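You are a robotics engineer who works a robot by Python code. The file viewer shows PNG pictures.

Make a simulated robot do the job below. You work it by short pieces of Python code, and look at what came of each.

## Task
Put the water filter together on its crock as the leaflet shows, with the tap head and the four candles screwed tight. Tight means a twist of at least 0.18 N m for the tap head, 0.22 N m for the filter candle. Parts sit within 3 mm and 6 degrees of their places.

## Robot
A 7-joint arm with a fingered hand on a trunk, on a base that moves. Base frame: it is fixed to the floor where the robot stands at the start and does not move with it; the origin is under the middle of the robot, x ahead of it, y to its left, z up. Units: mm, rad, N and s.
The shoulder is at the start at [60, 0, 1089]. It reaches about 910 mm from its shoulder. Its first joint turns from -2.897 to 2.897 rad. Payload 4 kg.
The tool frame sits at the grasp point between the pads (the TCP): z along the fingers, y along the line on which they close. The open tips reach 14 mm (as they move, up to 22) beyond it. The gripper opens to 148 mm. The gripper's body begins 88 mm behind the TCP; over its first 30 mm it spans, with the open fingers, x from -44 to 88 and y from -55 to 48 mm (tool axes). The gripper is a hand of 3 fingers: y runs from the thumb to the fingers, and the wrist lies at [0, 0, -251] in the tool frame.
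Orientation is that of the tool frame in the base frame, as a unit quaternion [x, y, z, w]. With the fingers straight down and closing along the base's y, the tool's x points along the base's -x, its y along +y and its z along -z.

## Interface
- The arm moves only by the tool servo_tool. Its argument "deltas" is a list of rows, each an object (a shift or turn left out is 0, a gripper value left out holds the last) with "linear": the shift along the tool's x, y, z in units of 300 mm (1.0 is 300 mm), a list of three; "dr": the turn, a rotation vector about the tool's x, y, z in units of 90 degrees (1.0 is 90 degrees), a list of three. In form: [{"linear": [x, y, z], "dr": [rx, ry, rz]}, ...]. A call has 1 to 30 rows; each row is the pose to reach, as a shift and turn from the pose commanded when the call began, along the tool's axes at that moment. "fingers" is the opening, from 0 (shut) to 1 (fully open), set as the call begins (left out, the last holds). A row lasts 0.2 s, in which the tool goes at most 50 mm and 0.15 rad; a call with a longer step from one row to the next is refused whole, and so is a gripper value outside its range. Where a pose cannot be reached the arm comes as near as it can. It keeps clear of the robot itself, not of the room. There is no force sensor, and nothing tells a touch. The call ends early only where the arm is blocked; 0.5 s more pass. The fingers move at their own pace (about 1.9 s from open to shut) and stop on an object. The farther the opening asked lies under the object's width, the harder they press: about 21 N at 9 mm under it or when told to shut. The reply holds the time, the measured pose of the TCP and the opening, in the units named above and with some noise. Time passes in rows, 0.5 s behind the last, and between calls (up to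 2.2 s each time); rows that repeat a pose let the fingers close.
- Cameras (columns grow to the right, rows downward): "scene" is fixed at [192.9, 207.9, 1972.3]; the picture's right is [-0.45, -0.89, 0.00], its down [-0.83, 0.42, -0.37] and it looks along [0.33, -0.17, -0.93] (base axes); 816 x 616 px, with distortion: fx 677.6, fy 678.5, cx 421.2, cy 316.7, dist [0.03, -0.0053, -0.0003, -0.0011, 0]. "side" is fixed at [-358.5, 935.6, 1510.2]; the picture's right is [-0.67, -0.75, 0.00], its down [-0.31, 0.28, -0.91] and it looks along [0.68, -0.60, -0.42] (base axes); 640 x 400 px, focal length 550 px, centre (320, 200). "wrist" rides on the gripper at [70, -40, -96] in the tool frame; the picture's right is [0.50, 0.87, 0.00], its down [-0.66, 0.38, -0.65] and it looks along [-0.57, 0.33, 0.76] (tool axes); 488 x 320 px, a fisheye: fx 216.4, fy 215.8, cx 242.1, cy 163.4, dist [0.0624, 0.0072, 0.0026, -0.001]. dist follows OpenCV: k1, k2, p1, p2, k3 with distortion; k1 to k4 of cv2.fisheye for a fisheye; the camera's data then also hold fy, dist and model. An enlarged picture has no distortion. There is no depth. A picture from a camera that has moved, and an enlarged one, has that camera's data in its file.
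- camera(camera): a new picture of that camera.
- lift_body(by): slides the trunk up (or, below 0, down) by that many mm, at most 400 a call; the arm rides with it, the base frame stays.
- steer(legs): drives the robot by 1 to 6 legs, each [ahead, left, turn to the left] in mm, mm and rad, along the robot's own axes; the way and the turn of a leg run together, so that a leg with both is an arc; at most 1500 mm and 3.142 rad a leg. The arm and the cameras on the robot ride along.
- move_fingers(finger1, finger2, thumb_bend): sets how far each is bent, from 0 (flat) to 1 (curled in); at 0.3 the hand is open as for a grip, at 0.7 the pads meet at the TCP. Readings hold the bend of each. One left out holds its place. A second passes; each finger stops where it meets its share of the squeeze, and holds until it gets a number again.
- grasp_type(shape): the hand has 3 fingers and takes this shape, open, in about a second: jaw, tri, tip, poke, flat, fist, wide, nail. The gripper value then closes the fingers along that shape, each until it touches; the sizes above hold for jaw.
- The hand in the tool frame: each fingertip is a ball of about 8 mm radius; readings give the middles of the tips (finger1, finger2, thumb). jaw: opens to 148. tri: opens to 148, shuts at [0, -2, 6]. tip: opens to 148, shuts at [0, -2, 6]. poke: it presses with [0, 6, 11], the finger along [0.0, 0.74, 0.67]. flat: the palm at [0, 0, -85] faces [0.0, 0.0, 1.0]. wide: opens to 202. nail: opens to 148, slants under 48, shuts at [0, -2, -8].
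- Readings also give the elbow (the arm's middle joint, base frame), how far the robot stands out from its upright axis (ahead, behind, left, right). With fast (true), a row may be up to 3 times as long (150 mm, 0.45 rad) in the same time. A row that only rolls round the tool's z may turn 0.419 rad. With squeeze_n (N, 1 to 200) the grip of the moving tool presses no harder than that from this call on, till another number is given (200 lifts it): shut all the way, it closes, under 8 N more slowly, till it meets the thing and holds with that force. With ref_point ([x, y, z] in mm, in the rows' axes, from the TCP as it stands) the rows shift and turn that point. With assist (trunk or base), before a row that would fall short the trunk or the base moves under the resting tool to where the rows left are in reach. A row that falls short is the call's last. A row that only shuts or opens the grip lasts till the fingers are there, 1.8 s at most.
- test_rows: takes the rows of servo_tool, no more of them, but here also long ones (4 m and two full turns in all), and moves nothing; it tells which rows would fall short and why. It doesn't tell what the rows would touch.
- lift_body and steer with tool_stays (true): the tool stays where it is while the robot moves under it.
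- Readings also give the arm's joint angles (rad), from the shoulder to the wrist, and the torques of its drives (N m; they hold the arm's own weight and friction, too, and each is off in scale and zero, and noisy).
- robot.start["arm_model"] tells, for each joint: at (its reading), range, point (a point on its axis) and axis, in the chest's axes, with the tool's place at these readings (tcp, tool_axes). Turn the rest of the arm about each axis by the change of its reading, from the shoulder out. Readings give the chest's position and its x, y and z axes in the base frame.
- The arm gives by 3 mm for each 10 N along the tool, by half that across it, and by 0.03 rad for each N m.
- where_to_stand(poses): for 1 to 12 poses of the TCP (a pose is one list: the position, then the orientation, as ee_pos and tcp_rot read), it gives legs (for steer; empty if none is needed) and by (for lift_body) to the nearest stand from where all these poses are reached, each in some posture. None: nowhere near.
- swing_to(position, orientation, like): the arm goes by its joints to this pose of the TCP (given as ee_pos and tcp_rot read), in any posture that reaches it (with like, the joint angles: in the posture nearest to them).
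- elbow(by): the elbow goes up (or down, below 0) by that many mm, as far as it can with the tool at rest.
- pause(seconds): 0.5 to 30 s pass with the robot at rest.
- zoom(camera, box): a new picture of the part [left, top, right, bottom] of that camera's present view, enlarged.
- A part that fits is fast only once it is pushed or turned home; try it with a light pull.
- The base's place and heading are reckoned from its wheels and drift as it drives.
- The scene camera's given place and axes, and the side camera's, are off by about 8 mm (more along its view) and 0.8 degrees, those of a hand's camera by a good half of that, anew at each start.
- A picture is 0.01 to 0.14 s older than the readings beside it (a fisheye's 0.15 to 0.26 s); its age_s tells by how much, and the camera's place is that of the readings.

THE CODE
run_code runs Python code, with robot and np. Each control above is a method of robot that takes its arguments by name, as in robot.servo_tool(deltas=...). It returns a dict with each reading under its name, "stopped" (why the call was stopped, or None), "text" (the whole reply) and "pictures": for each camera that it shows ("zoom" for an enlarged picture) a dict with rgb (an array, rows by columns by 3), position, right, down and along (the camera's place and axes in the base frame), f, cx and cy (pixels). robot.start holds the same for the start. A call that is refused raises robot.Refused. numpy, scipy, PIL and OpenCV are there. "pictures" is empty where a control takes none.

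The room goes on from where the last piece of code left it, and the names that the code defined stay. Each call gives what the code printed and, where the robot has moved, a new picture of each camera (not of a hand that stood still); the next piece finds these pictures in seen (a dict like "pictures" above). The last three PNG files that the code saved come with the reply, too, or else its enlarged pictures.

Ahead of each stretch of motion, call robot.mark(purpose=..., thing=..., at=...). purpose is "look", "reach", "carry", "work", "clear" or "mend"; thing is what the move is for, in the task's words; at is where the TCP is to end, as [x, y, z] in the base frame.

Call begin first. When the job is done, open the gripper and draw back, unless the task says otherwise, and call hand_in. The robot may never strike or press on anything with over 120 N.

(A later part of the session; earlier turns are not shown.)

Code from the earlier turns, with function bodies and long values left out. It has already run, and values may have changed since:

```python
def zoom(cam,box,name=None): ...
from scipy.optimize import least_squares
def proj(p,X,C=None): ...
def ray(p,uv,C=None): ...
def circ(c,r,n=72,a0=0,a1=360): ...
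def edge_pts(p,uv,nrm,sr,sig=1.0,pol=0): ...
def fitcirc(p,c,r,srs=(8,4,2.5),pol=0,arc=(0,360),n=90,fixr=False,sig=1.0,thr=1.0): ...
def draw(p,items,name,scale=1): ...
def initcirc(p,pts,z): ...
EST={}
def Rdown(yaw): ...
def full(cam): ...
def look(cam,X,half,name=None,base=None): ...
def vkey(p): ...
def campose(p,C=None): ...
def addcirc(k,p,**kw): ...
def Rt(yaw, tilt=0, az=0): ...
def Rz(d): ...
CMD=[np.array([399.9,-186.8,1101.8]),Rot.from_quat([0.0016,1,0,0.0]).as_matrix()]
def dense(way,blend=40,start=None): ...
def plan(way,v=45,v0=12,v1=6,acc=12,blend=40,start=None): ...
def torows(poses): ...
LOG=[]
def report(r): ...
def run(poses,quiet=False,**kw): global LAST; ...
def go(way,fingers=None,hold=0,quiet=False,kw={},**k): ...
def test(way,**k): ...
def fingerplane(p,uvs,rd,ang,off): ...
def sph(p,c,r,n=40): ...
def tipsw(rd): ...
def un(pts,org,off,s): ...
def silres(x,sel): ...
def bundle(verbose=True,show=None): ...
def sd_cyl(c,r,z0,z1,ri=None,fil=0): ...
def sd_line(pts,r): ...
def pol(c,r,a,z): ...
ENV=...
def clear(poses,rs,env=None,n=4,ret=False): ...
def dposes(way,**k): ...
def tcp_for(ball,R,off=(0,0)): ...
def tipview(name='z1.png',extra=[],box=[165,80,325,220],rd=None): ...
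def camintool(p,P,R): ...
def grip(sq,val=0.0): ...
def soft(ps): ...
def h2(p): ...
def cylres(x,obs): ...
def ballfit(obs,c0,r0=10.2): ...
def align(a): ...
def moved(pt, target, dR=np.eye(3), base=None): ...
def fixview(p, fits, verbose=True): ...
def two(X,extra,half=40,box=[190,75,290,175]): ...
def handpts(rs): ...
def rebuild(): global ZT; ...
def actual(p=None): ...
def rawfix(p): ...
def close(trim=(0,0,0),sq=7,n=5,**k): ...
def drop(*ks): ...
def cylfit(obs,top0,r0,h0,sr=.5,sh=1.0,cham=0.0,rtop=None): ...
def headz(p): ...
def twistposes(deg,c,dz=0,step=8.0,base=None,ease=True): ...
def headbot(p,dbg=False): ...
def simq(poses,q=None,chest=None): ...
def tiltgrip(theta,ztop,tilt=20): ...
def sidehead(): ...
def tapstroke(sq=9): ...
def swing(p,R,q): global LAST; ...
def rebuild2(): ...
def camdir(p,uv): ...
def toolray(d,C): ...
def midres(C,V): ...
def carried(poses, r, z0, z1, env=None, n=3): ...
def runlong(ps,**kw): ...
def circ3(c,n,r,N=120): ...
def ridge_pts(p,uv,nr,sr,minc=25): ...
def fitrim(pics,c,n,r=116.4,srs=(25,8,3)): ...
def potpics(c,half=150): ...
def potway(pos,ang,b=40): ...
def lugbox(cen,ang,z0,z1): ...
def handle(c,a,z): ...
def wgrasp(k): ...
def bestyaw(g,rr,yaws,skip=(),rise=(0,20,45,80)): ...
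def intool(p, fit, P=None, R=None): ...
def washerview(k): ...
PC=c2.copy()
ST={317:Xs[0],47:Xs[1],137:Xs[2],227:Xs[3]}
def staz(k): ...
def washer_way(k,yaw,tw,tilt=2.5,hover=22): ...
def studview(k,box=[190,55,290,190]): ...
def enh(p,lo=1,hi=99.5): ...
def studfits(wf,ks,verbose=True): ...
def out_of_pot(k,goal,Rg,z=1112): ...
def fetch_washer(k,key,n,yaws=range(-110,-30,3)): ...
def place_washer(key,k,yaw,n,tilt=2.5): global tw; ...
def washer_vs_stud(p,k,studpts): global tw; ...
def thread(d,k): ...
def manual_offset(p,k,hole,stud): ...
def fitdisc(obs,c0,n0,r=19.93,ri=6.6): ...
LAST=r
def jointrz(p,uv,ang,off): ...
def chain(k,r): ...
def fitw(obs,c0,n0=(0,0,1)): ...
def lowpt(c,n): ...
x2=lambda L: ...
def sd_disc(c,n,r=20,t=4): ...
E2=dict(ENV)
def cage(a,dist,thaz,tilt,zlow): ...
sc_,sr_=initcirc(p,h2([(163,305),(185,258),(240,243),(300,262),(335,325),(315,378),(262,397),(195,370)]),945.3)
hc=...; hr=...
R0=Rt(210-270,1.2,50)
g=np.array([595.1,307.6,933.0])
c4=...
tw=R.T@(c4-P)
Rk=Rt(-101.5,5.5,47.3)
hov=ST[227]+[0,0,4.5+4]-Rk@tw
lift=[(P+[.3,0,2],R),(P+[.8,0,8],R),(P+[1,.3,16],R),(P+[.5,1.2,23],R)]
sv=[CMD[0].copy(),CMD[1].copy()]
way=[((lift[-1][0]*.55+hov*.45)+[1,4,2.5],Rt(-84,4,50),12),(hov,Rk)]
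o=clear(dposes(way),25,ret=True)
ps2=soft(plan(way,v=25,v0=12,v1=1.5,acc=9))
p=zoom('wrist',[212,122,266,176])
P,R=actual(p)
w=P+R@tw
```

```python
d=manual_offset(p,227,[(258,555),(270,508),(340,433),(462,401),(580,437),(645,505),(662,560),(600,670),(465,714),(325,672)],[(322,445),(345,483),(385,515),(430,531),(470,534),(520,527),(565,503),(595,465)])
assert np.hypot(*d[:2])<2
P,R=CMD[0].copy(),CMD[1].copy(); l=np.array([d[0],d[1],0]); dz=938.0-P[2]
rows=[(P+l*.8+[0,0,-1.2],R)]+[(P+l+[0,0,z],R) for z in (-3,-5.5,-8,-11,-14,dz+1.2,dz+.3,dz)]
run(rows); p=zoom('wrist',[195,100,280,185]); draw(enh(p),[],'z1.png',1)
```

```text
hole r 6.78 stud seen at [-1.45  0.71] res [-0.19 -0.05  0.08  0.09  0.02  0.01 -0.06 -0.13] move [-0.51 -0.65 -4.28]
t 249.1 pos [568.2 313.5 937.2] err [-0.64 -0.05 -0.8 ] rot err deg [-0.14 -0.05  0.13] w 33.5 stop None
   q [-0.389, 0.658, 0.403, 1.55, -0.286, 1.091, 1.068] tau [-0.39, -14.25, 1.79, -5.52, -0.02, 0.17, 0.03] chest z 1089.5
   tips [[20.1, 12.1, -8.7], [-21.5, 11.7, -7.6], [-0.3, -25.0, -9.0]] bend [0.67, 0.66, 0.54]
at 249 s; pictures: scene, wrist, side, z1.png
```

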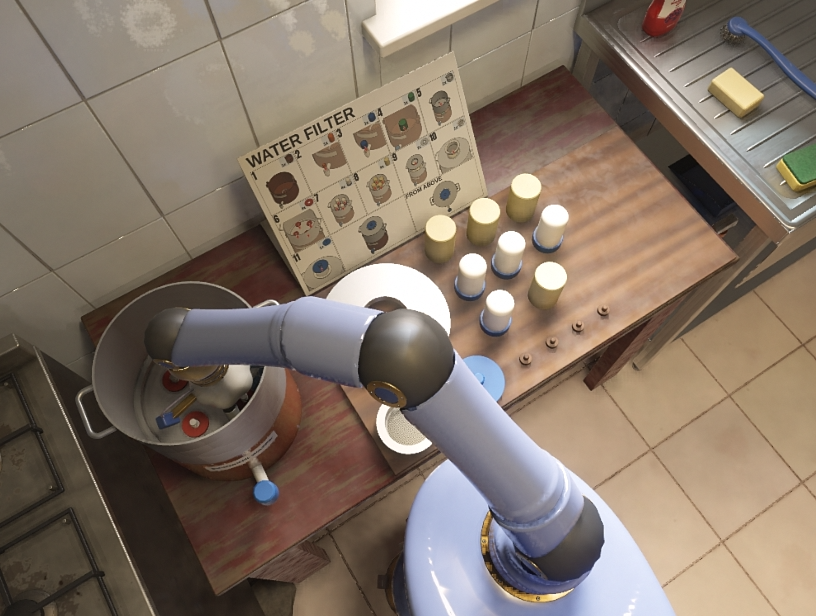

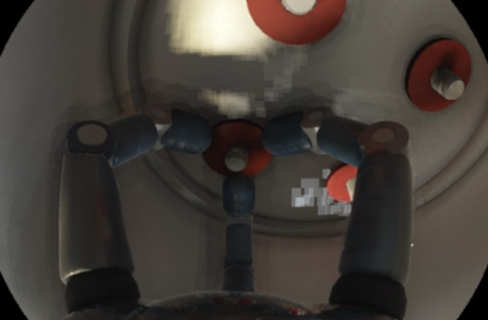

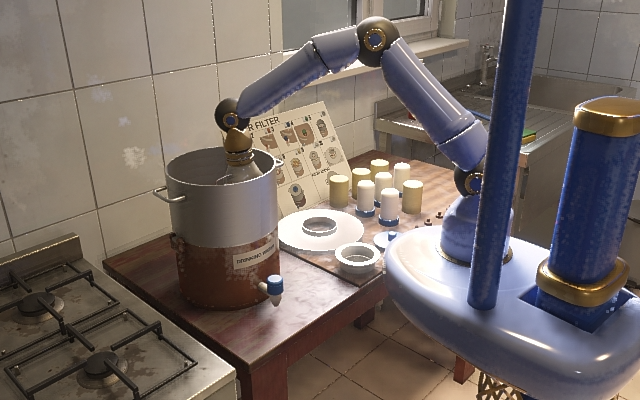

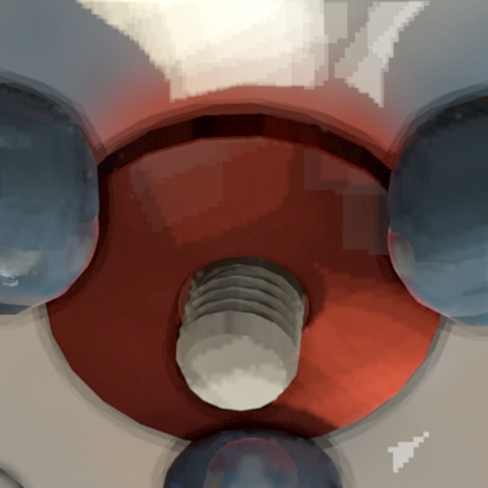

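```python
for i,l in enumerate(LOG):
    if abs(l[0][0]-440.5)<8 and abs(l[0][1]-348.5)<8:
        y=np.degrees(np.arctan2(-l[1][0,1],l[1][1,1])); print(i,l[2]['time_s'],l[0].round(1),round(y),'w',l[2]['width'],'q7',l[2]['joint angles'][6],'tau',l[2]['joint torques'][1],l[2]['joint torques'][6],'z',l[2]['ee_pos'][2])
a=look('scene',[600,-200,850],130,'z1.png')
b=zoom('scene',[320,185,365,232],'z2.png')
c=look('side',EST['c4']-[0,0,45],90,'z3.png')
```

```text
4 13.1 [439.2 350.8 901.9] 30 w 13.4 q7 -0.963 tau -11.0 -0.02 z 901.9
5 14.9 [441.5 348.7 868.9] 30 w 13.5 q7 -1.045 tau -12.18 0.02 z 871.1
6 16.2 [440.1 348.4 860.2] 30 w 13.6 q7 -1.037 tau -9.92 -0.04 z 862.0
7 17.6 [440.1 348.4 860.2] 30 w 26.5 q7 -1.037 tau -12.52 0.0 z 859.8
10 28.5 [440.9 348.1 898.7] 52 w 31.7 q7 -1.461 tau -12.03 -0.05 z 898.3
11 30.0 [439.8 347.1 867.8] 52 w 31.5 q7 -1.429 tau -12.51 0.03 z 868.4
12 31.0 [439.8 347.1 861.8] 52 w 33.3 q7 -1.422 tau -9.18 0.01 z 865.8
13 32.6 [439.4 348.  862.3] 12 w 33.3 q7 -0.855 tau -9.63 -0.01 z 865.0
14 35.0 [440.7 344.9 861.8] 54 w 43.8 q7 -1.613 tau -10.76 -0.05 z 861.5
15 36.2 [440.7 344.9 861.8] 54 w 34.0 q7 -1.613 tau -11.27 -0.04 z 861.5
16 40.8 [440.  351.3 860.2] -106 w 34.1 q7 0.756 tau -13.4 0.02 z 859.3
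17 46.2 [440.7 344.9 860.2] 54 w 42.6 q7 -1.644 tau -10.83 0.02 z 859.2
18 47.6 [440.7 344.9 860.2] 54 w 31.3 q7 -1.642 tau -11.43 -0.04 z 858.8
19 52.6 [440.  351.3 859.1] -106 w 31.3 q7 0.738 tau -14.47 -0.02 z 859.1
20 58.3 [440.7 344.9 859.1] 54 w 43.1 q7 -1.681 tau -10.43 -0.02 z 858.8
21 59.5 [440.7 344.9 859.1] 54 w 34.3 q7 -1.679 tau -11.18 0.01 z 858.9
22 64.1 [440.  351.3 858. ] -106 w 32.7 q7 0.731 tau -13.06 0.03 z 860.0
23 70.6 [440.7 344.9 858. ] 54 w 43.4 q7 -1.712 tau -10.72 -0.03 z 855.7
24 71.7 [440.7 344.9 858. ] 54 w 32.4 q7 -1.712 tau -10.47 0.03 z 855.5
25 76.3 [440.  351.3 856.9] -106 w 32.7 q7 0.744 tau -14.62 0.04 z 856.0
26 82.0 [440.7 344.9 856.9] 54 w 43.2 q7 -1.674 tau -10.76 0.01 z 857.2
27 83.1 [440.7 344.9 856.9] 54 w 31.0 q7 -1.674 tau -10.87 0.02 z 856.7
28 87.8 [440.  351.3 855.8] -106 w 32.0 q7 0.731 tau -15.17 -0.02 z 855.5
29 93.4 [440.7 344.9 855.8] 54 w 42.7 q7 -1.721 tau -10.69 0.03 z 856.6
30 94.5 [440.7 344.9 855.8] 54 w 32.3 q7 -1.717 tau -11.29 0.01 z 854.7
31 99.1 [440.  351.3 854.7] -106 w 32.8 q7 0.738 tau -13.65 0.03 z 854.2
32 104.7 [440.7 344.9 854.7] 54 w 43.7 q7 -1.616 tau -10.92 -0.02 z 853.6
33 106.3 [440.7 344.9 854.7] 54 w 33.4 q7 -1.614 tau -11.24 -0.04 z 853.3
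34 110.7 [440.  351.3 853.6] -106 w 32.4 q7 0.721 tau -13.94 0.21 z 853.9
35 113.7 [438.  349.7 853.9] -61 w 43.3 q7 0.063 tau -12.41 0.03 z 853.2
36 115.5 [438.  349.7 853.9] -61 w 32.4 q7 0.063 tau -13.73 -0.05 z 853.4
37 117.1 [438.9 350.7 853.9] -85 w 31.8 q7 0.414 tau -13.9 0.29 z 853.4
at 249 s; pictures: z1.png, z2.png, z3.png
```

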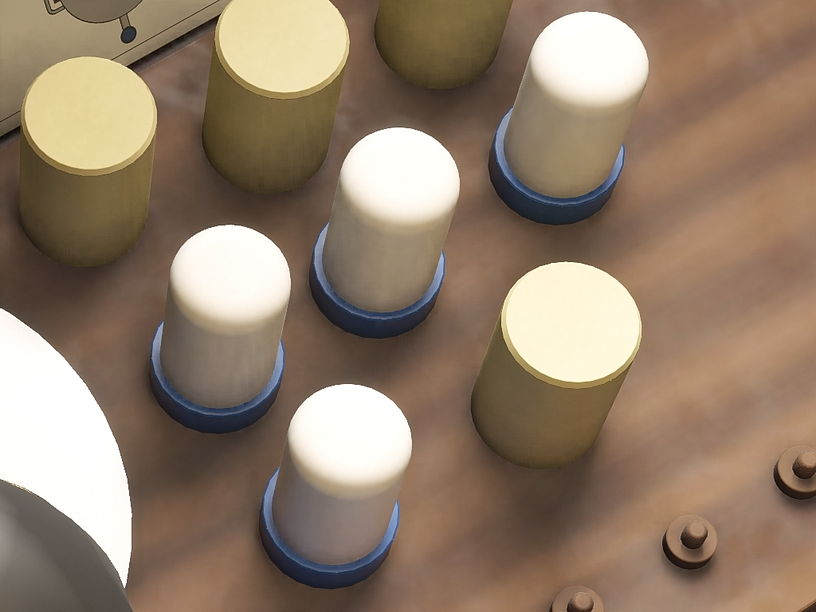

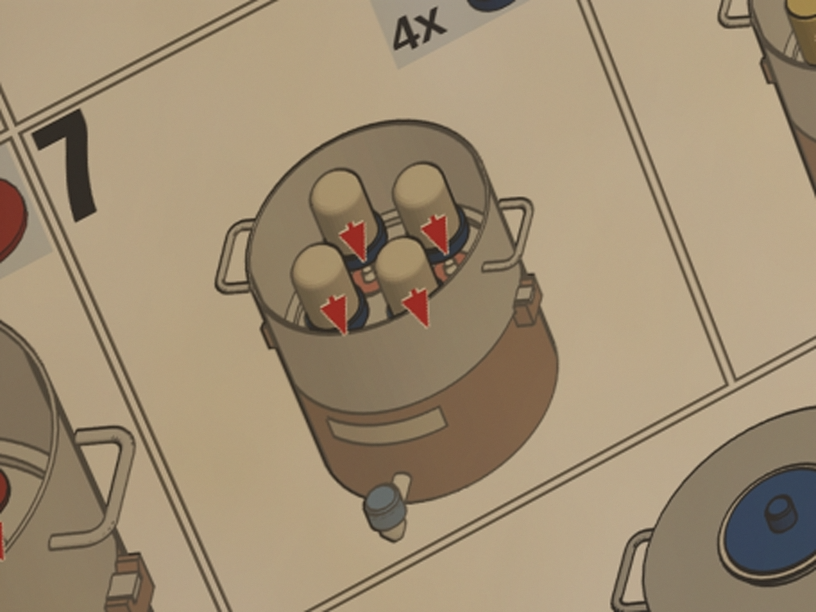

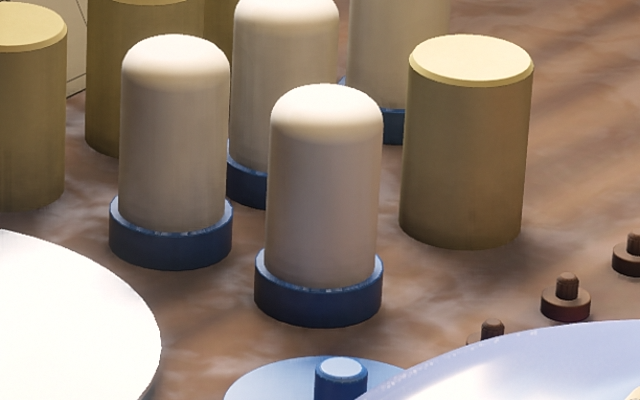

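```python
ZT=785.2
CB={}
for k in ('c1','c2','c3','c4'):
    p=look('scene',np.r_[EST[k][:2],ZT+30],50)
    o,_=campose(p); az=np.degrees(np.arctan2(o[1]-EST[k][1],o[0]-EST[k][0]))
    f=fitcirc(p,np.r_[EST[k][:2],ZT],30,srs=(14,6,3),arc=(az-75,az+75),thr=1.5)
    f2=fitcirc(p,np.r_[f['c'][:2],ZT+18],30,srs=(10,5,3),arc=(az-105,az+105),thr=1.5)
    print(k,f['c'],round(f['r'],2),round(f['frac'],2),f2['c'],round(f2['r'],2),round(f2['frac'],2)); CB[k]=(f,f2,p)
draw(p,[f,(f2,(255,0,0))],'z1.png',1)
s4=look('side',np.r_[f['c'][:2],ZT+50],60)
def prof(c,z0,H=97,fr=12,fz=12,r=25):
    L=[circ(np.r_[c[:2],z0],30,60),circ(np.r_[c[:2],z0+18],30,60)]
    for a in np.radians([0,30,60,90]): L.append(circ(np.r_[c[:2],z0+H-fz+fz*np.sin(a)],r-fr+fr*np.cos(a),50))
    return L
draw(s4,prof(f['c'],ZT),'z2.png',2)
s5=look('side',np.r_[f['c'][:2],ZT+88],22); draw(enh(s5),[],'z3.png',2)
```

```text
c1 [ 634.38 -131.4   785.2 ] 29.04 0.91 [ 634.1  -131.21  803.2 ] 28.18 1.0
c2 [ 642.67 -215.85  785.2 ] 28.89 1.0 [ 642.56 -215.67  803.2 ] 28.16 1.0
c3 [ 655.21 -314.96  785.2 ] 28.83 1.0 [ 655.2  -314.83  803.2 ] 28.2 1.0
c4 [ 549.88 -139.79  785.2 ] 29.03 0.92 [ 549.69 -139.99  803.2 ] 28.52 0.9
at 249 s; pictures: z1.png, z2.png, z3.png
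```

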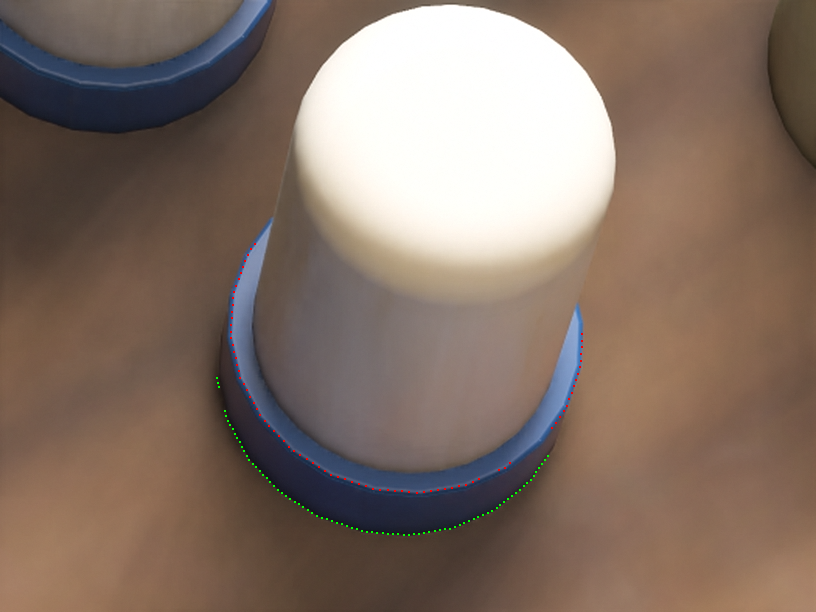

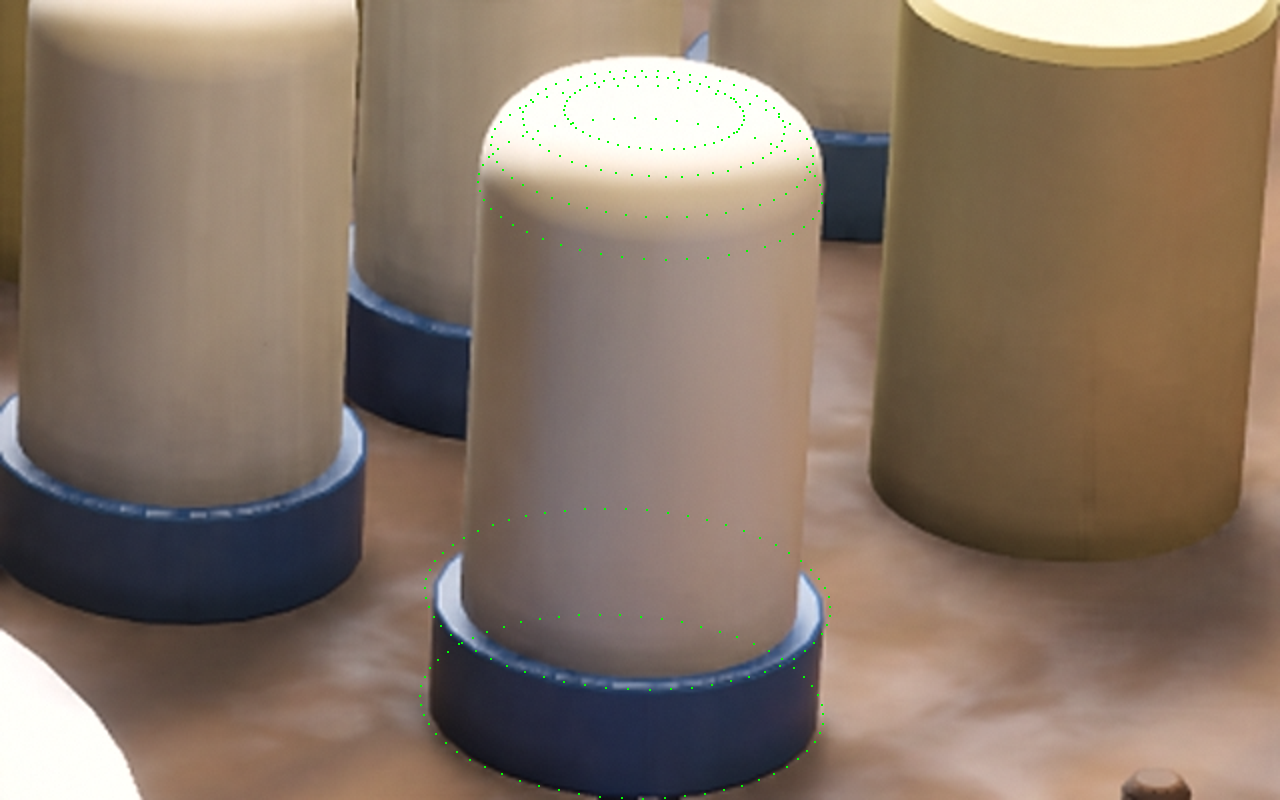

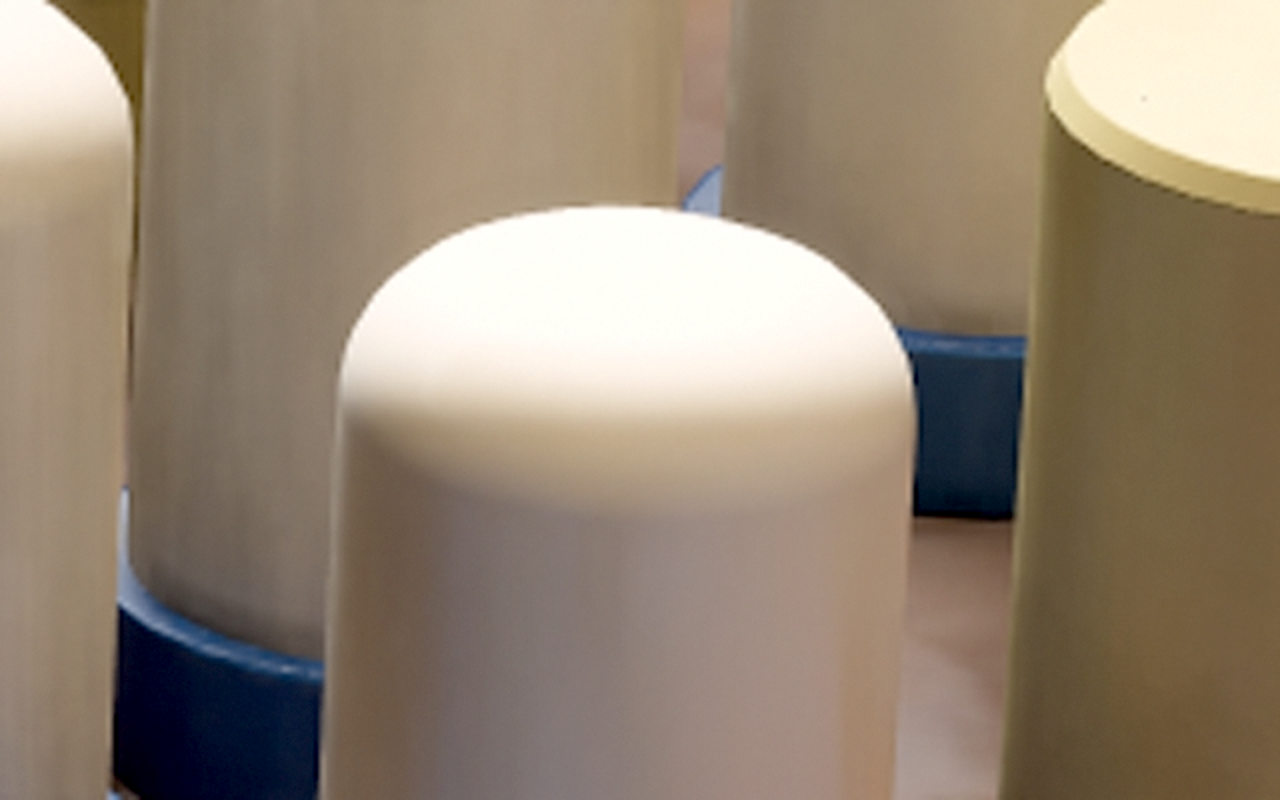

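```python
cc=CB['c4'][0]['c']
def sil(p,uv,c,H,fr,r=25):
    o,d=ray(p,np.array(uv,float)); d=d/np.linalg.norm(d,axis=1)[:,None]; t0=(np.r_[c[:2],ZT+H-10]-o)@d.T
    t=t0[:,None]+np.linspace(-45,45,361)[None]; X=o+d[:,None,:]*t[...,None]
    return sd_cyl(c,r,ZT-50,ZT+H,fil=fr)(X).min(1)
u5=h2([(342,385),(352,340),(385,285),(440,245),(500,220),(560,209),(620,206),(700,214),(780,243),(840,283),(885,330),(910,375),(330,600),(903,600)])
u6=[(296,125),(305,92),(330,52),(370,22),(410,8),(450,4),(500,13),(550,42),(590,88),(610,130),(615,165),(272,222),(583,290)]
s=least_squares(lambda v:np.r_[sil(s5,u5,v[3:5],v[0],v[1],v[2]),sil(CB['c4'][2],u6,v[5:7],v[0],v[1],v[2]),(v[3:5]-cc[:2])*.5,(v[5:7]-cc[:2])*.5],[99,12,25,*cc[:2],*cc[:2]],diff_step=1e-4)
print(s.x.round(2),s.fun.round(2))
for k in ('sl1','sl2','sl3','sl4'):
    p=look('scene',EST[k][:3],45); f=fitcirc(p,EST[k][:3],27,srs=(14,6,3),thr=1.5); print(k,f['c'],round(f['r'],2),round(f['frac'],2))
draw(p,[f],'z1.png',1)
b=zoom('scene',[355,165,405,215],'z2.png')
```

```text
[  99.89   13.99   24.92  549.87 -139.72  550.23 -139.92] [-0.28  0.    0.26  0.08  0.12  0.07  0.08  0.11 -0.26 -0.47 -0.17  0.27 -0.24  0.02 -0.38  0.01  0.4   0.38  0.22  0.15 -0.01 -0.42 -0.49 -0.    0.19 -0.16
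  0.52 -0.01  0.03  0.17 -0.06]
sl1 [ 731.56 -117.14  870.82] 26.99 0.89
sl2 [ 727.18 -207.4   870.82] 26.98 0.9
sl3 [ 738.86 -303.35  870.82] 26.98 0.91
sl4 [ 556.75 -248.2   870.83] 27.03 0.86
at 249 s; pictures: z1.png, z2.png
```

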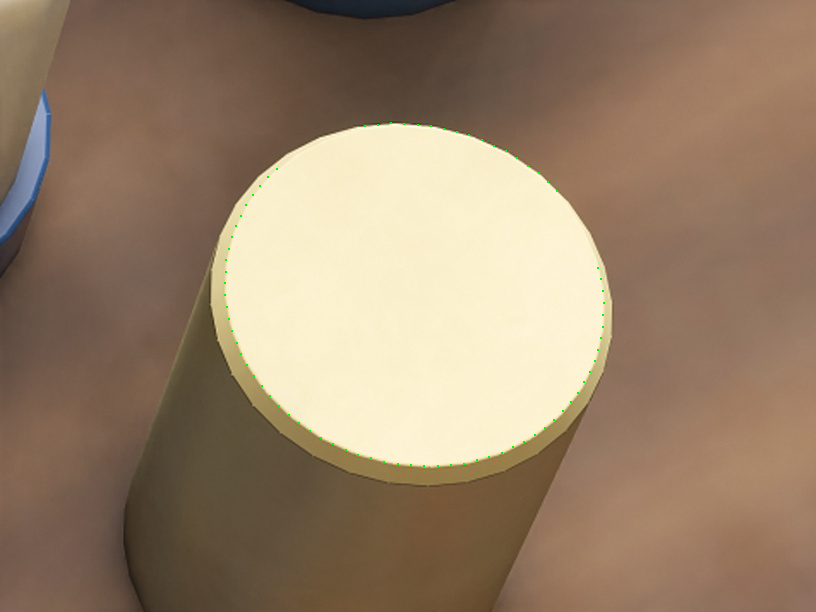

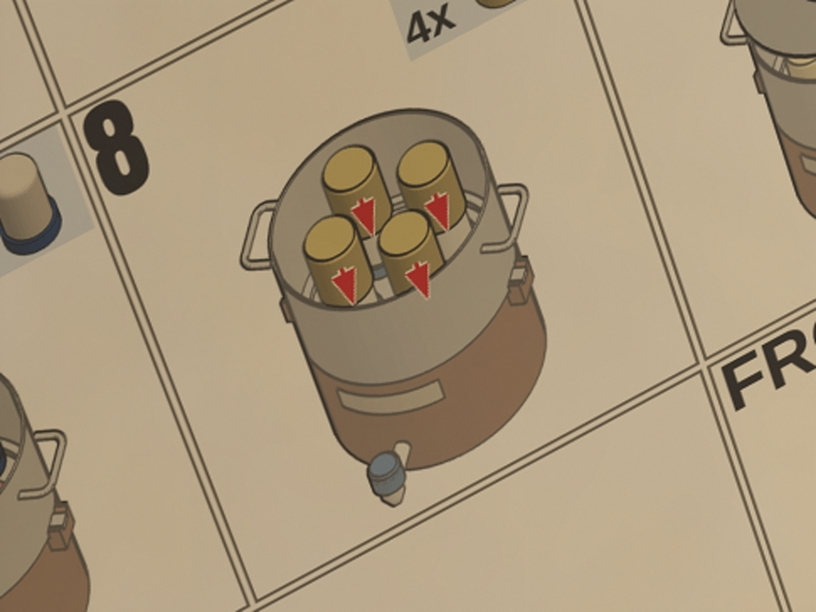

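```python
for k in ('c1','c2','c3','c4'):
    f,f2,_=CB[k]; EST[k]=np.r_[(f['c'][:2]+f2['c'][:2])/2,ZT+100]
def sd_candle(c,z0):
    a=sd_cyl(c,25,z0-20,z0+100,fil=14); b=sd_cyl(c,29,z0,z0+18)
    return lambda X:np.minimum(a(X),b(X))
for k in ('c1','c2','c3','c4'): ENV[k]=sd_candle(EST[k],ZT)
for k,xy in (('sl1',(731.56,-117.14)),('sl2',(727.18,-207.4)),('sl3',(738.86,-303.35)),('sl4',(556.75,-248.2))):
    EST[k]=np.r_[xy,870.8]; ENV[k]=sd_cyl(EST[k],29,ZT,870.8)
ENV['wa227']=sd_cyl(ST[227],20,928,932)
def cgrasp(k): return np.r_[EST[k][:2],ZT+81+10.5]
SHAPE='jaw'
for k in ('c4','c1','c2','c3'): print(k,end=' '); bestyaw(cgrasp(k),37,range(-130,40,5),skip=('tray',k))
SHAPE='nail'
sv=[CMD[0].copy(),CMD[1].copy()]; clear([(sv[0]+[0,0,z],sv[1]) for z in (0,20,40,60)],29)
CMD[0]=CMD[0]+[0,0,60]
P,R=CMD[0].copy(),CMD[1].copy(); hv=np.r_[EST['c4'][:2],932]
way=[(P+[5,5,105],R,40),((560,150,1110),Rdown(-75),80),(hv+[0,25,70],Rdown(-40),45),(hv,Rdown(-35))]
clear(dposes(way),29); ps=soft(plan(way,v=48,v0=12,v1=4,acc=12)); print(len(ps))
ch=np.array(LAST['chest position'])+[0,0,60]; Q=simq(ps,chest=ch); print(Q[-1]); CMD[0],CMD[1]=sv
```

```text
c4 [(36.1, 35, 'sl4', 'f2d'), (35.1, -80, 'c1', 'f1d'), (33.4, 30, 'sl4', 'f2d')]
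c1 [(20.0, -50, 'c4', 'f2d'), (19.5, -45, 'sl1', 'f1d'), (17.0, -40, 'sl1', 'f1d')]
c2 [(18.7, 15, 'sl2', 'f1d'), (18.4, 20, 'sl4', 'f0d'), (18.3, -100, 'c3', 'f1d')]
c3 [(29.5, 35, 'c2', 'f1d'), (29.5, -85, 'c2', 'f0d'), (27.9, 30, 'sl3', 'f1d')]
[(0.1, 'floor', 'f0d', 0), (2.2, 'pot2', 'box', 0), (4.7, 'wa227', 'f0d', 0), (8.1, 'hb', 'f1p', 3)]
[(2.4, 'pot2', 'f2p', 0), (8.1, 'hb', 'f1p', 0), (43.8, 'c4', 'f0d', 60), (50.3, 'st227', 'f0d', 0)]
18
q min [-0.39  0.18  0.27  1.42 -0.28  0.61 -1.16] 
q max [ 0.62  0.64  0.47  2.07 -0.08  1.3   1.06  0.  ] 
max step [0.12 0.1  0.03 0.15 0.04 0.1  0.25]
[ 0.62  0.5   0.27  2.06 -0.23  0.61 -1.16  0.  ]
at 249 s; pictures: none, as the robot has not moved
```

```python
robot.mark(purpose='clear',thing='red washer 4',at=(CMD[0]+[0,0,160]).round().tolist())
grip(5,42/148)
r=robot.lift_body(by=60); LAST=r; CMD[0]=CMD[0]+[0,0,60]; report(r)
P,R=CMD[0].copy(),CMD[1].copy(); hv=np.r_[EST['c4'][:2],932]
way=[(P+[5,5,105],R,40),((560,150,1110),Rdown(-90),80),(hv+[0,25,70],Rdown(-80),45),(hv,Rdown(-78))]
o=clear(dposes(way),29,ret=True); assert o[0][0]>2,o[:3]
robot.mark(purpose='reach',thing='filter candle 1',at=cgrasp('c4').round().tolist())
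run(soft(plan(way,v=48,v0=14,v1=5,acc=13)))
r=robot.grasp_type(shape='jaw'); LAST=r; SHAPE='jaw'; report(r)
zs_=look('scene',PC-[0,0,130],110,'z2.png')
pw=zoom('wrist',[170,10,320,160],'z1.png')
```

```text
t 250.2 pos [568.5 314.4 939. ] err [-0.34  0.85  1.  ] rot err deg [-0.14 -0.05  0.13] w 41.2 stop None
   q [-0.391, 0.66, 0.403, 1.546, -0.286, 1.093, 1.07] tau [0.12, -14.78, 1.91, -5.29, 0.03, 0.1, 0.0] chest z 1089.5
   tips [[24.6, 14.2, -8.5], [-25.3, 14.3, -8.3], [-0.1, -29.3, -9.4]] bend [0.63, 0.63, 0.51]
t 251.5 pos [569.  312.4 997.4] err [ 0.16 -1.15 -0.6 ] rot err deg [-0.14 -0.05  0.13] w 41.2 stop None
   q [-0.384, 0.661, 0.412, 1.548, -0.293, 1.093, 1.075] tau [0.48, -15.08, 2.16, -5.49, 0.06, 0.18, -0.03] chest z 1150.1
   tips [[24.6, 14.2, -8.5], [-25.3, 14.3, -8.3], [-0.1, -29.3, -9.4]] bend [0.63, 0.63, 0.51]
t 255.1 pos [ 549.8 -141.3  932.8] err [ 0.02 -1.41  0.8 ] rot err deg [ 0.    0.   -0.14] w 41.2 stop None
   q [0.56, 0.489, 0.194, 2.065, -0.161, 0.6, -0.466] tau [-0.37, -12.28, 0.59, -4.12, -0.1, 0.03, 0.04] chest z 1150.1
   tips [[24.6, 14.2, -8.5], [-25.3, 14.3, -8.3], [-0.1, -29.3, -9.4]] bend [0.63, 0.63, 0.51]
t 256.0 pos [ 549.9 -141.1  932.9] err [ 0.12 -1.21  0.9 ] rot err deg [-0.14 -0.18 -0.14] w 141.6 stop None
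   q [0.56, 0.487, 0.194, 2.066, -0.161, 0.6, -0.466] tau [0.07, -12.03, 0.8, -4.21, -0.02, 0.06, -0.01] chest z 1150.1
   tips [[70.1, 39.8, 6.2], [-70.0, 39.2, 6.4], [-0.4, -79.6, 6.7]] bend [0.31, 0.31, 0.32]
at 256 s; pictures: scene, wrist, side, z2.png, z1.png
```

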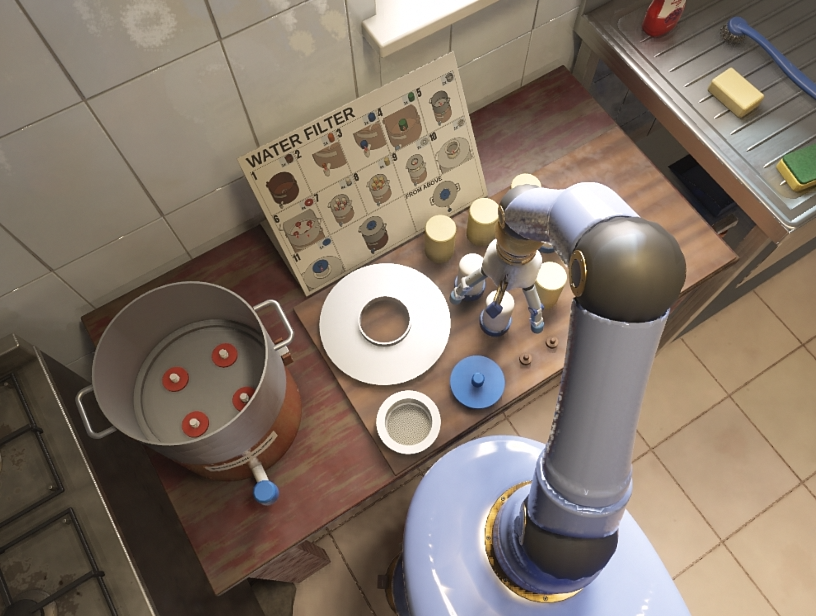

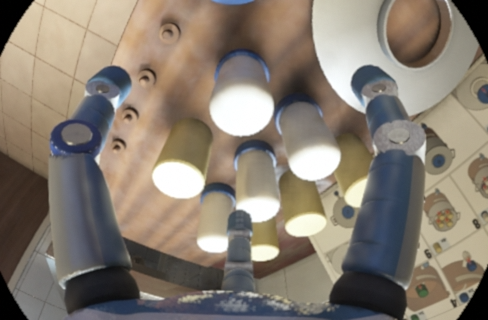

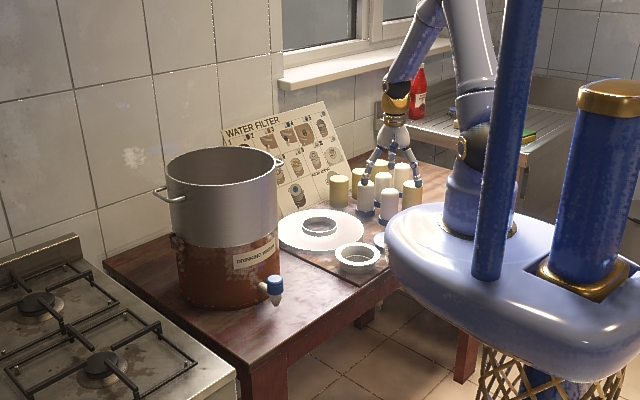

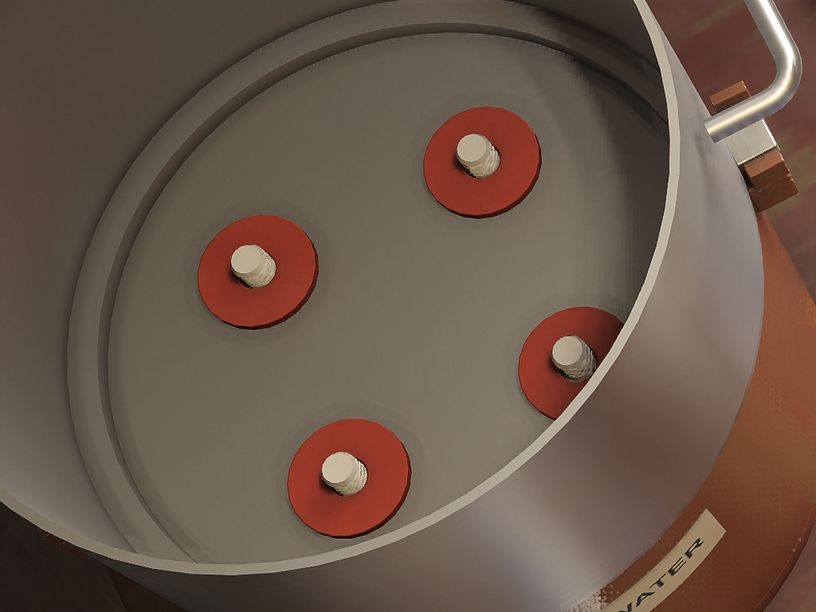

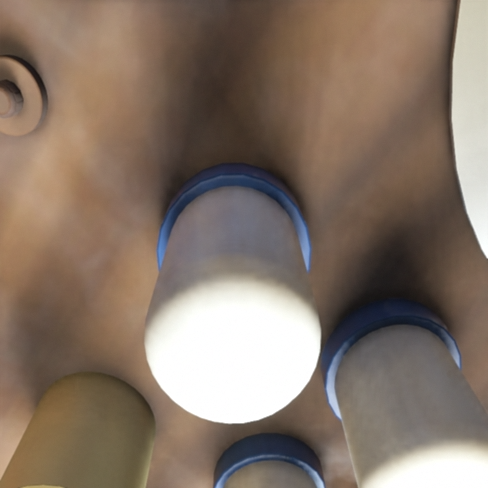

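```python
def candle_contours(o,b,n,parts='ABCDE'):
    n=n/np.linalg.norm(n); v=o-b; hz=v@n; u=v-hz*n; D=np.linalg.norm(u); u/=D; w=np.cross(n,u)
    pt=lambda r,h,a:b+np.outer(h+0*a,n)+np.outer(r*np.cos(a),u)+np.outer(r*np.sin(a),w); L=[]
    a0=np.arccos(29/D); a1=np.arccos(25/D)
    if 'A' in parts: L.append(pt(29,0.3,np.linspace(-a0+.12,a0-.12,24)))
    if 'B' in parts: L.append(pt(24.92,18,np.linspace(-a1+.12,a1-.12,24)))
    for s in (-1,1):
        if 'C' in parts: L.append(pt(29,17.2,s*np.linspace(a0+.1,a0+.55,6)))
        if 'D' in parts: L.append(pt(24.95,np.linspace(45,84,10),s*a1*np.ones(10)))
    if 'E' in parts:
        P=[]
        for a in np.linspace(a1+.08,2*np.pi-a1-.08,36):
            e=np.linspace(0,np.pi/2,91); r=11+13.95*np.cos(e); h=86+14*np.sin(e)
            g=np.cos(e)*(D*np.cos(a)-r)+np.sin(e)*(hz-h); k=np.interp(0,g,e) if g[0]<0<g[-1] else 0
            P.append(pt(11+13.95*np.cos(k),86+14*np.sin(k),np.array([a]))[0])
        L.append(np.array(P))
    return L
def modelfit(p,fn,x0,prior,srs=(12,6,3,2),show='z1.png',thr=1.0,scale=2):
    x=np.array(x0,float); x0=x.copy(); prior=np.array(prior,float)
    for sr in srs:
        L=fn(x); U=[proj(p,c) for c in L]; N=[]
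        for uv in U:
            tg=np.gradient(uv,axis=0); nr=np.c_[tg[:,1],-tg[:,0]]; N.append(nr/np.linalg.norm(nr,axis=1)[:,None])
        U=np.vstack(U); N=np.vstack(N); E,st,idx=edge_pts(p,U,N,sr,1.0,0)
        f=lambda v:np.r_[((proj(p,np.vstack(fn(v)))[idx]-E)*N[idx]).sum(1),(v-x0)/prior]
        s=least_squares(f,x,loss='cauchy',f_scale=max(.5,sr/5),x_scale=np.minimum(prior,1)); x=s.x
    res=f(x)[:len(idx)]; ok=np.abs(res)<thr
    if show: draw(enh(p),[np.vstack(fn(x)),(E[~ok],(255,0,0))],show,scale)
    cov=np.linalg.inv(s.jac.T@s.jac)*.4**2
    print('  fit ok %.2f rms %.2f sd'%(ok.sum()/len(U),np.sqrt(np.mean(res[ok]**2))),np.sqrt(np.diag(cov)).round(2)); return x
def candlefit(p,b0,n0=(0,0,1),prior=(9,9,9,5,5),parts='ABCDE',**k):
    o,_=campose(p); nn=lambda v:np.array([v[3]/100,v[4]/100,1])/np.linalg.norm([v[3]/100,v[4]/100,1])
    x=modelfit(p,lambda v:candle_contours(o,v[:3],nn(v),parts),[*b0,100*n0[0]/n0[2],100*n0[1]/n0[2]],prior,**k)
    return x[:3],nn(x)
pw=zoom('wrist',[192,42,292,142])
b,n=candlefit(pw,np.r_[EST['c4'][:2],ZT]); P,R=actual(pw); print(b,n,P,CMD[0],EST['c4'])
b,n=candlefit(pw,np.r_[EST['c4'][:2],ZT],prior=(9,9,9,.1,.1)); print(b,n)
```

```text
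fit ok 0.86 rms 0.46 sd [0.04 0.04 0.11 0.07 0.09]
[ 548.15 -139.17  788.45] [ 0. -0.  1.] [ 548.14 -140.19  933.89] [ 549.78 -139.89  932.  ] [ 549.78 -139.89  885.2 ]
  fit ok 0.90 rms 0.50 sd [0.04 0.04 0.1  0.07 0.07]
[ 548.14 -139.18  788.66] [ 0. -0.  1.]
at 256 s; pictures: z1.png
```

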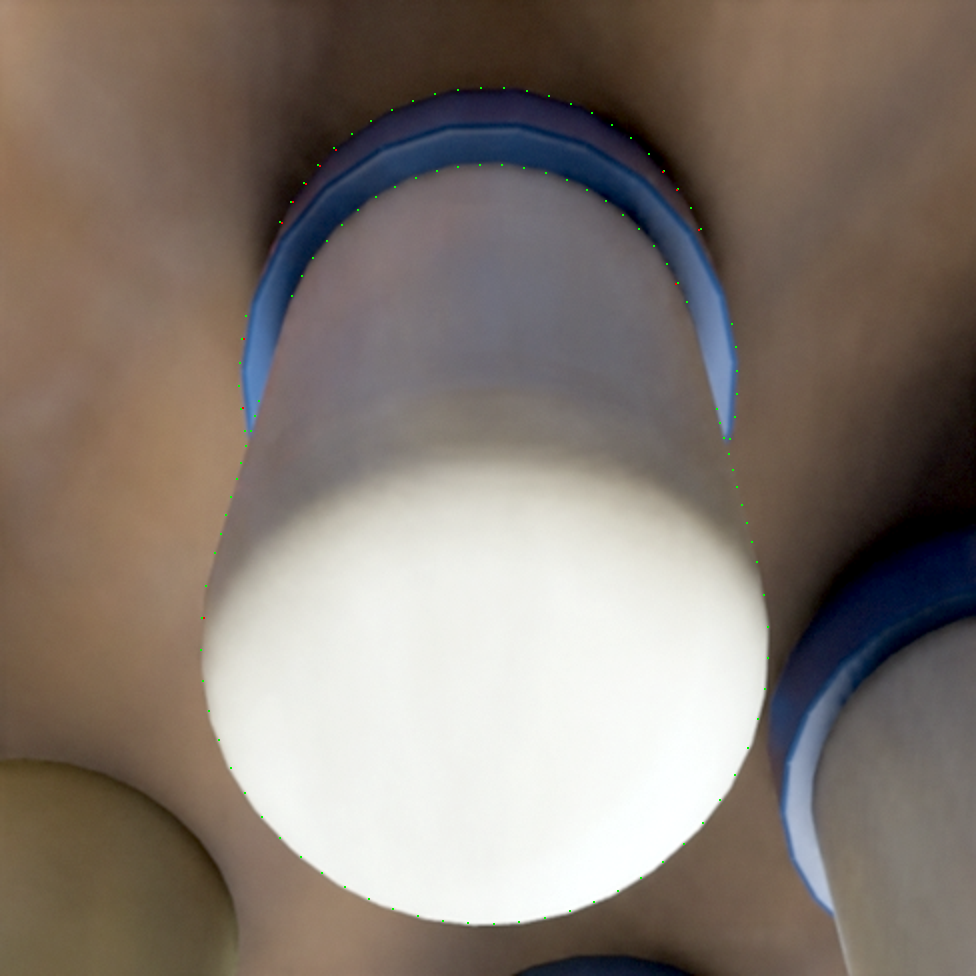

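```python
GC=np.array([-.8,-.3,0])
def rel(p,X):
    P,R=actual(p); return X-P
def candle_in_tool(box=[185,55,300,170],t0=(0,0,91.5),**k):
    p=zoom('wrist',box); P,R=actual(p); b,n=candlefit(p,P+R@np.array(t0),-R[:,2],**k); tb=R.T@(b-P); tn=R.T@n
    print('  candle in tool: bottom',tb.round(2),'at tips',(tb+tn*81).round(2),'tilt',np.degrees(np.arccos(-tn[2])).round(2)); return tb,tn,p
g=CMD[0]+rel(pw,b)+[0,0,91.5]-CMD[1]@GC; g[2]=(g[2]+cgrasp('c4')[2])/2; print(g)
run(soft(plan([(g,CMD[1])],v=14,v0=4,v1=2,acc=5)),fingers=58/148,squeeze_n=12)
tb,tn,p=candle_in_tool([178,60,302,184],prior=(5,5,5,.3,.3))
```

```text
[ 549.92 -138.04  877.48]
t 258.1 pos [ 549.6 -138.3  878.6] err [-0.32 -0.26  1.12] rot err deg [-0.14 -0.18 -0.14] w 56.4 stop None
   q [0.517, 0.618, 0.152, 2.072, -0.199, 0.464, -0.426] tau [0.18, -12.43, 0.88, -3.67, 0.0, 0.13, -0.02] chest z 1150.1
   tips [[31.5, 18.0, 6.3], [-32.1, 17.8, 6.1], [-0.3, -37.0, 6.0]] bend [0.54, 0.55, 0.55]
  fit ok 0.76 rms 0.49 sd [0.04 0.05 0.06 0.07 0.09]
  candle in tool: bottom [-1.71 -1.31 91.38] at tips [-2.09 -1.14 10.38] tilt 0.29
at 258 s; pictures: scene, wrist, side, z1.png
```

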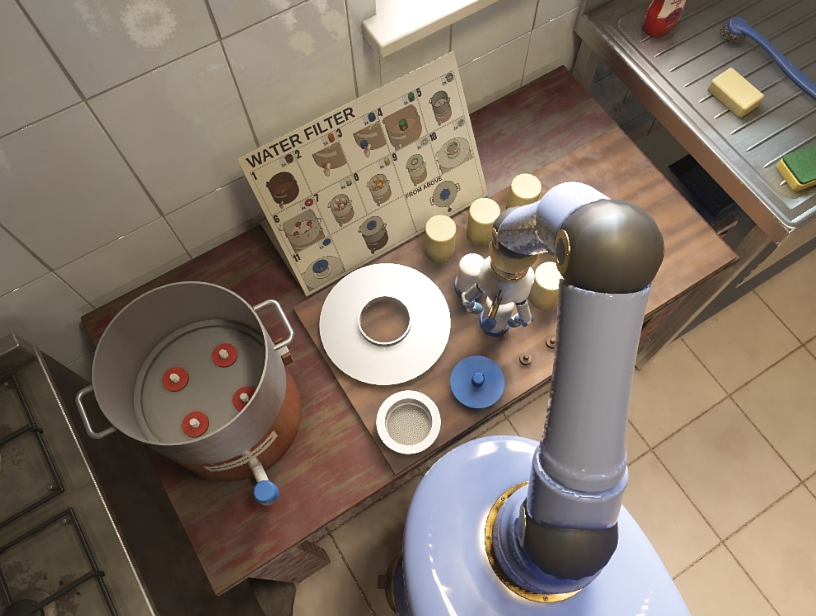

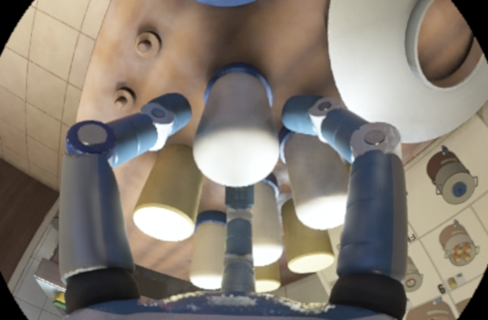

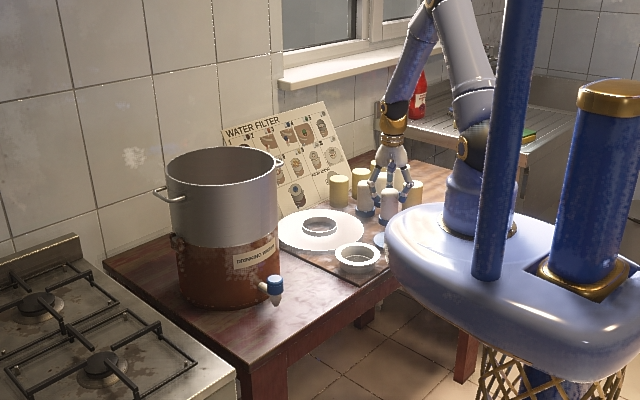

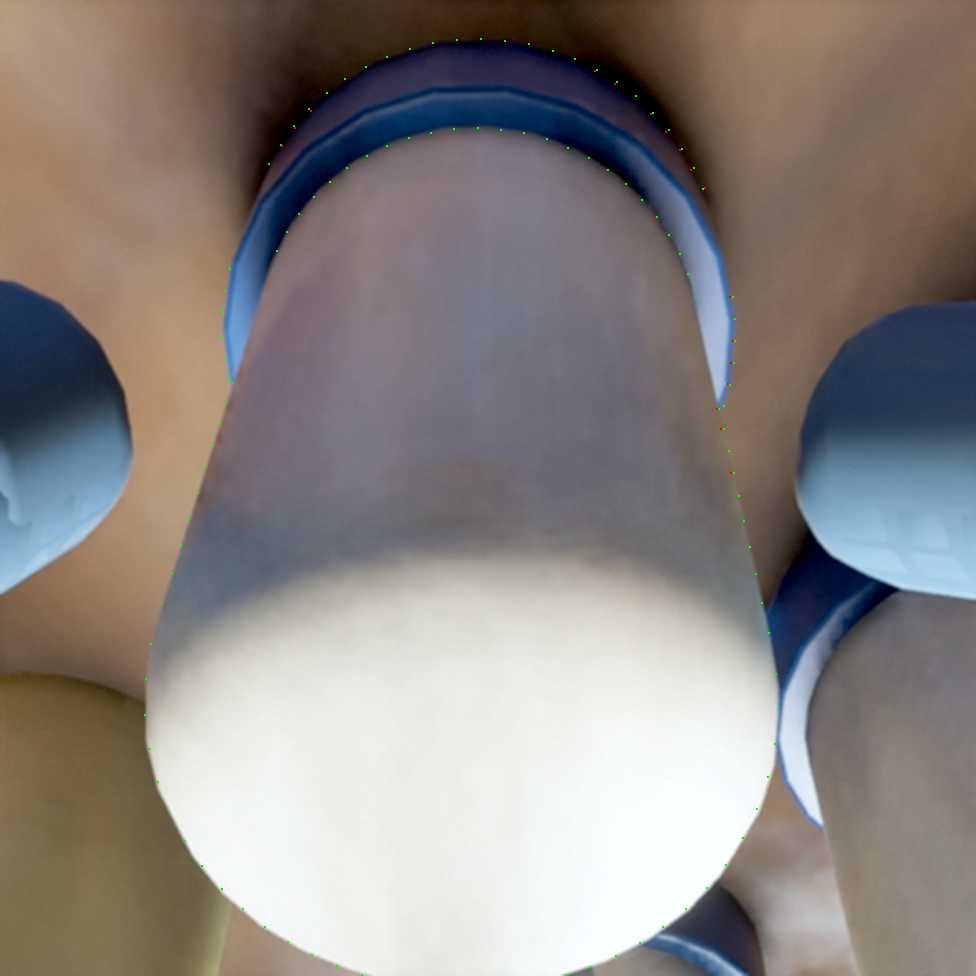

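```python
t=tb+tn*81; close(CMD[1]@np.r_[(t-GC)[:2]*.9,0],7.5,3)
grip(14)
tb,tn,p=candle_in_tool([172,60,308,196])
```

```text
t 259.2 pos [ 549.9 -138.9  876.8] err [ 0.48  0.43 -0.68] rot err deg [-0.14 -0.18 -0.14] w 43.9 stop None
   q [0.52, 0.62, 0.152, 2.072, -0.199, 0.464, -0.428] tau [-0.19, -12.71, 0.95, -3.91, 0.03, -0.09, 0.0] chest z 1150.1
   tips [[25.7, 14.9, 5.4], [-26.5, 16.0, 6.2], [-0.1, -29.8, 6.6]] bend [0.58, 0.57, 0.59]
t 259.6 pos [ 549.9 -138.9  876.3] err [ 0.48  0.43 -1.18] rot err deg [-0.07 -0.09 -0.14] w 43.6 stop None
   q [0.518, 0.62, 0.152, 2.072, -0.199, 0.463, -0.428] tau [0.15, -13.26, 1.23, -3.94, 0.08, -0.02, -0.04] chest z 1150.1
   tips [[25.9, 14.9, 4.3], [-26.5, 16.0, 6.2], [0.4, -29.0, 6.6]] bend [0.58, 0.58, 0.59]
  fit ok 0.80 rms 0.55 sd [0.05 0.05 0.1  0.09 0.13]
  candle in tool: bottom [-0.6  -0.35 91.48] at tips [-0.92  0.39 10.49] tilt 0.57
at 260 s; pictures: scene, wrist, side, z1.png
```

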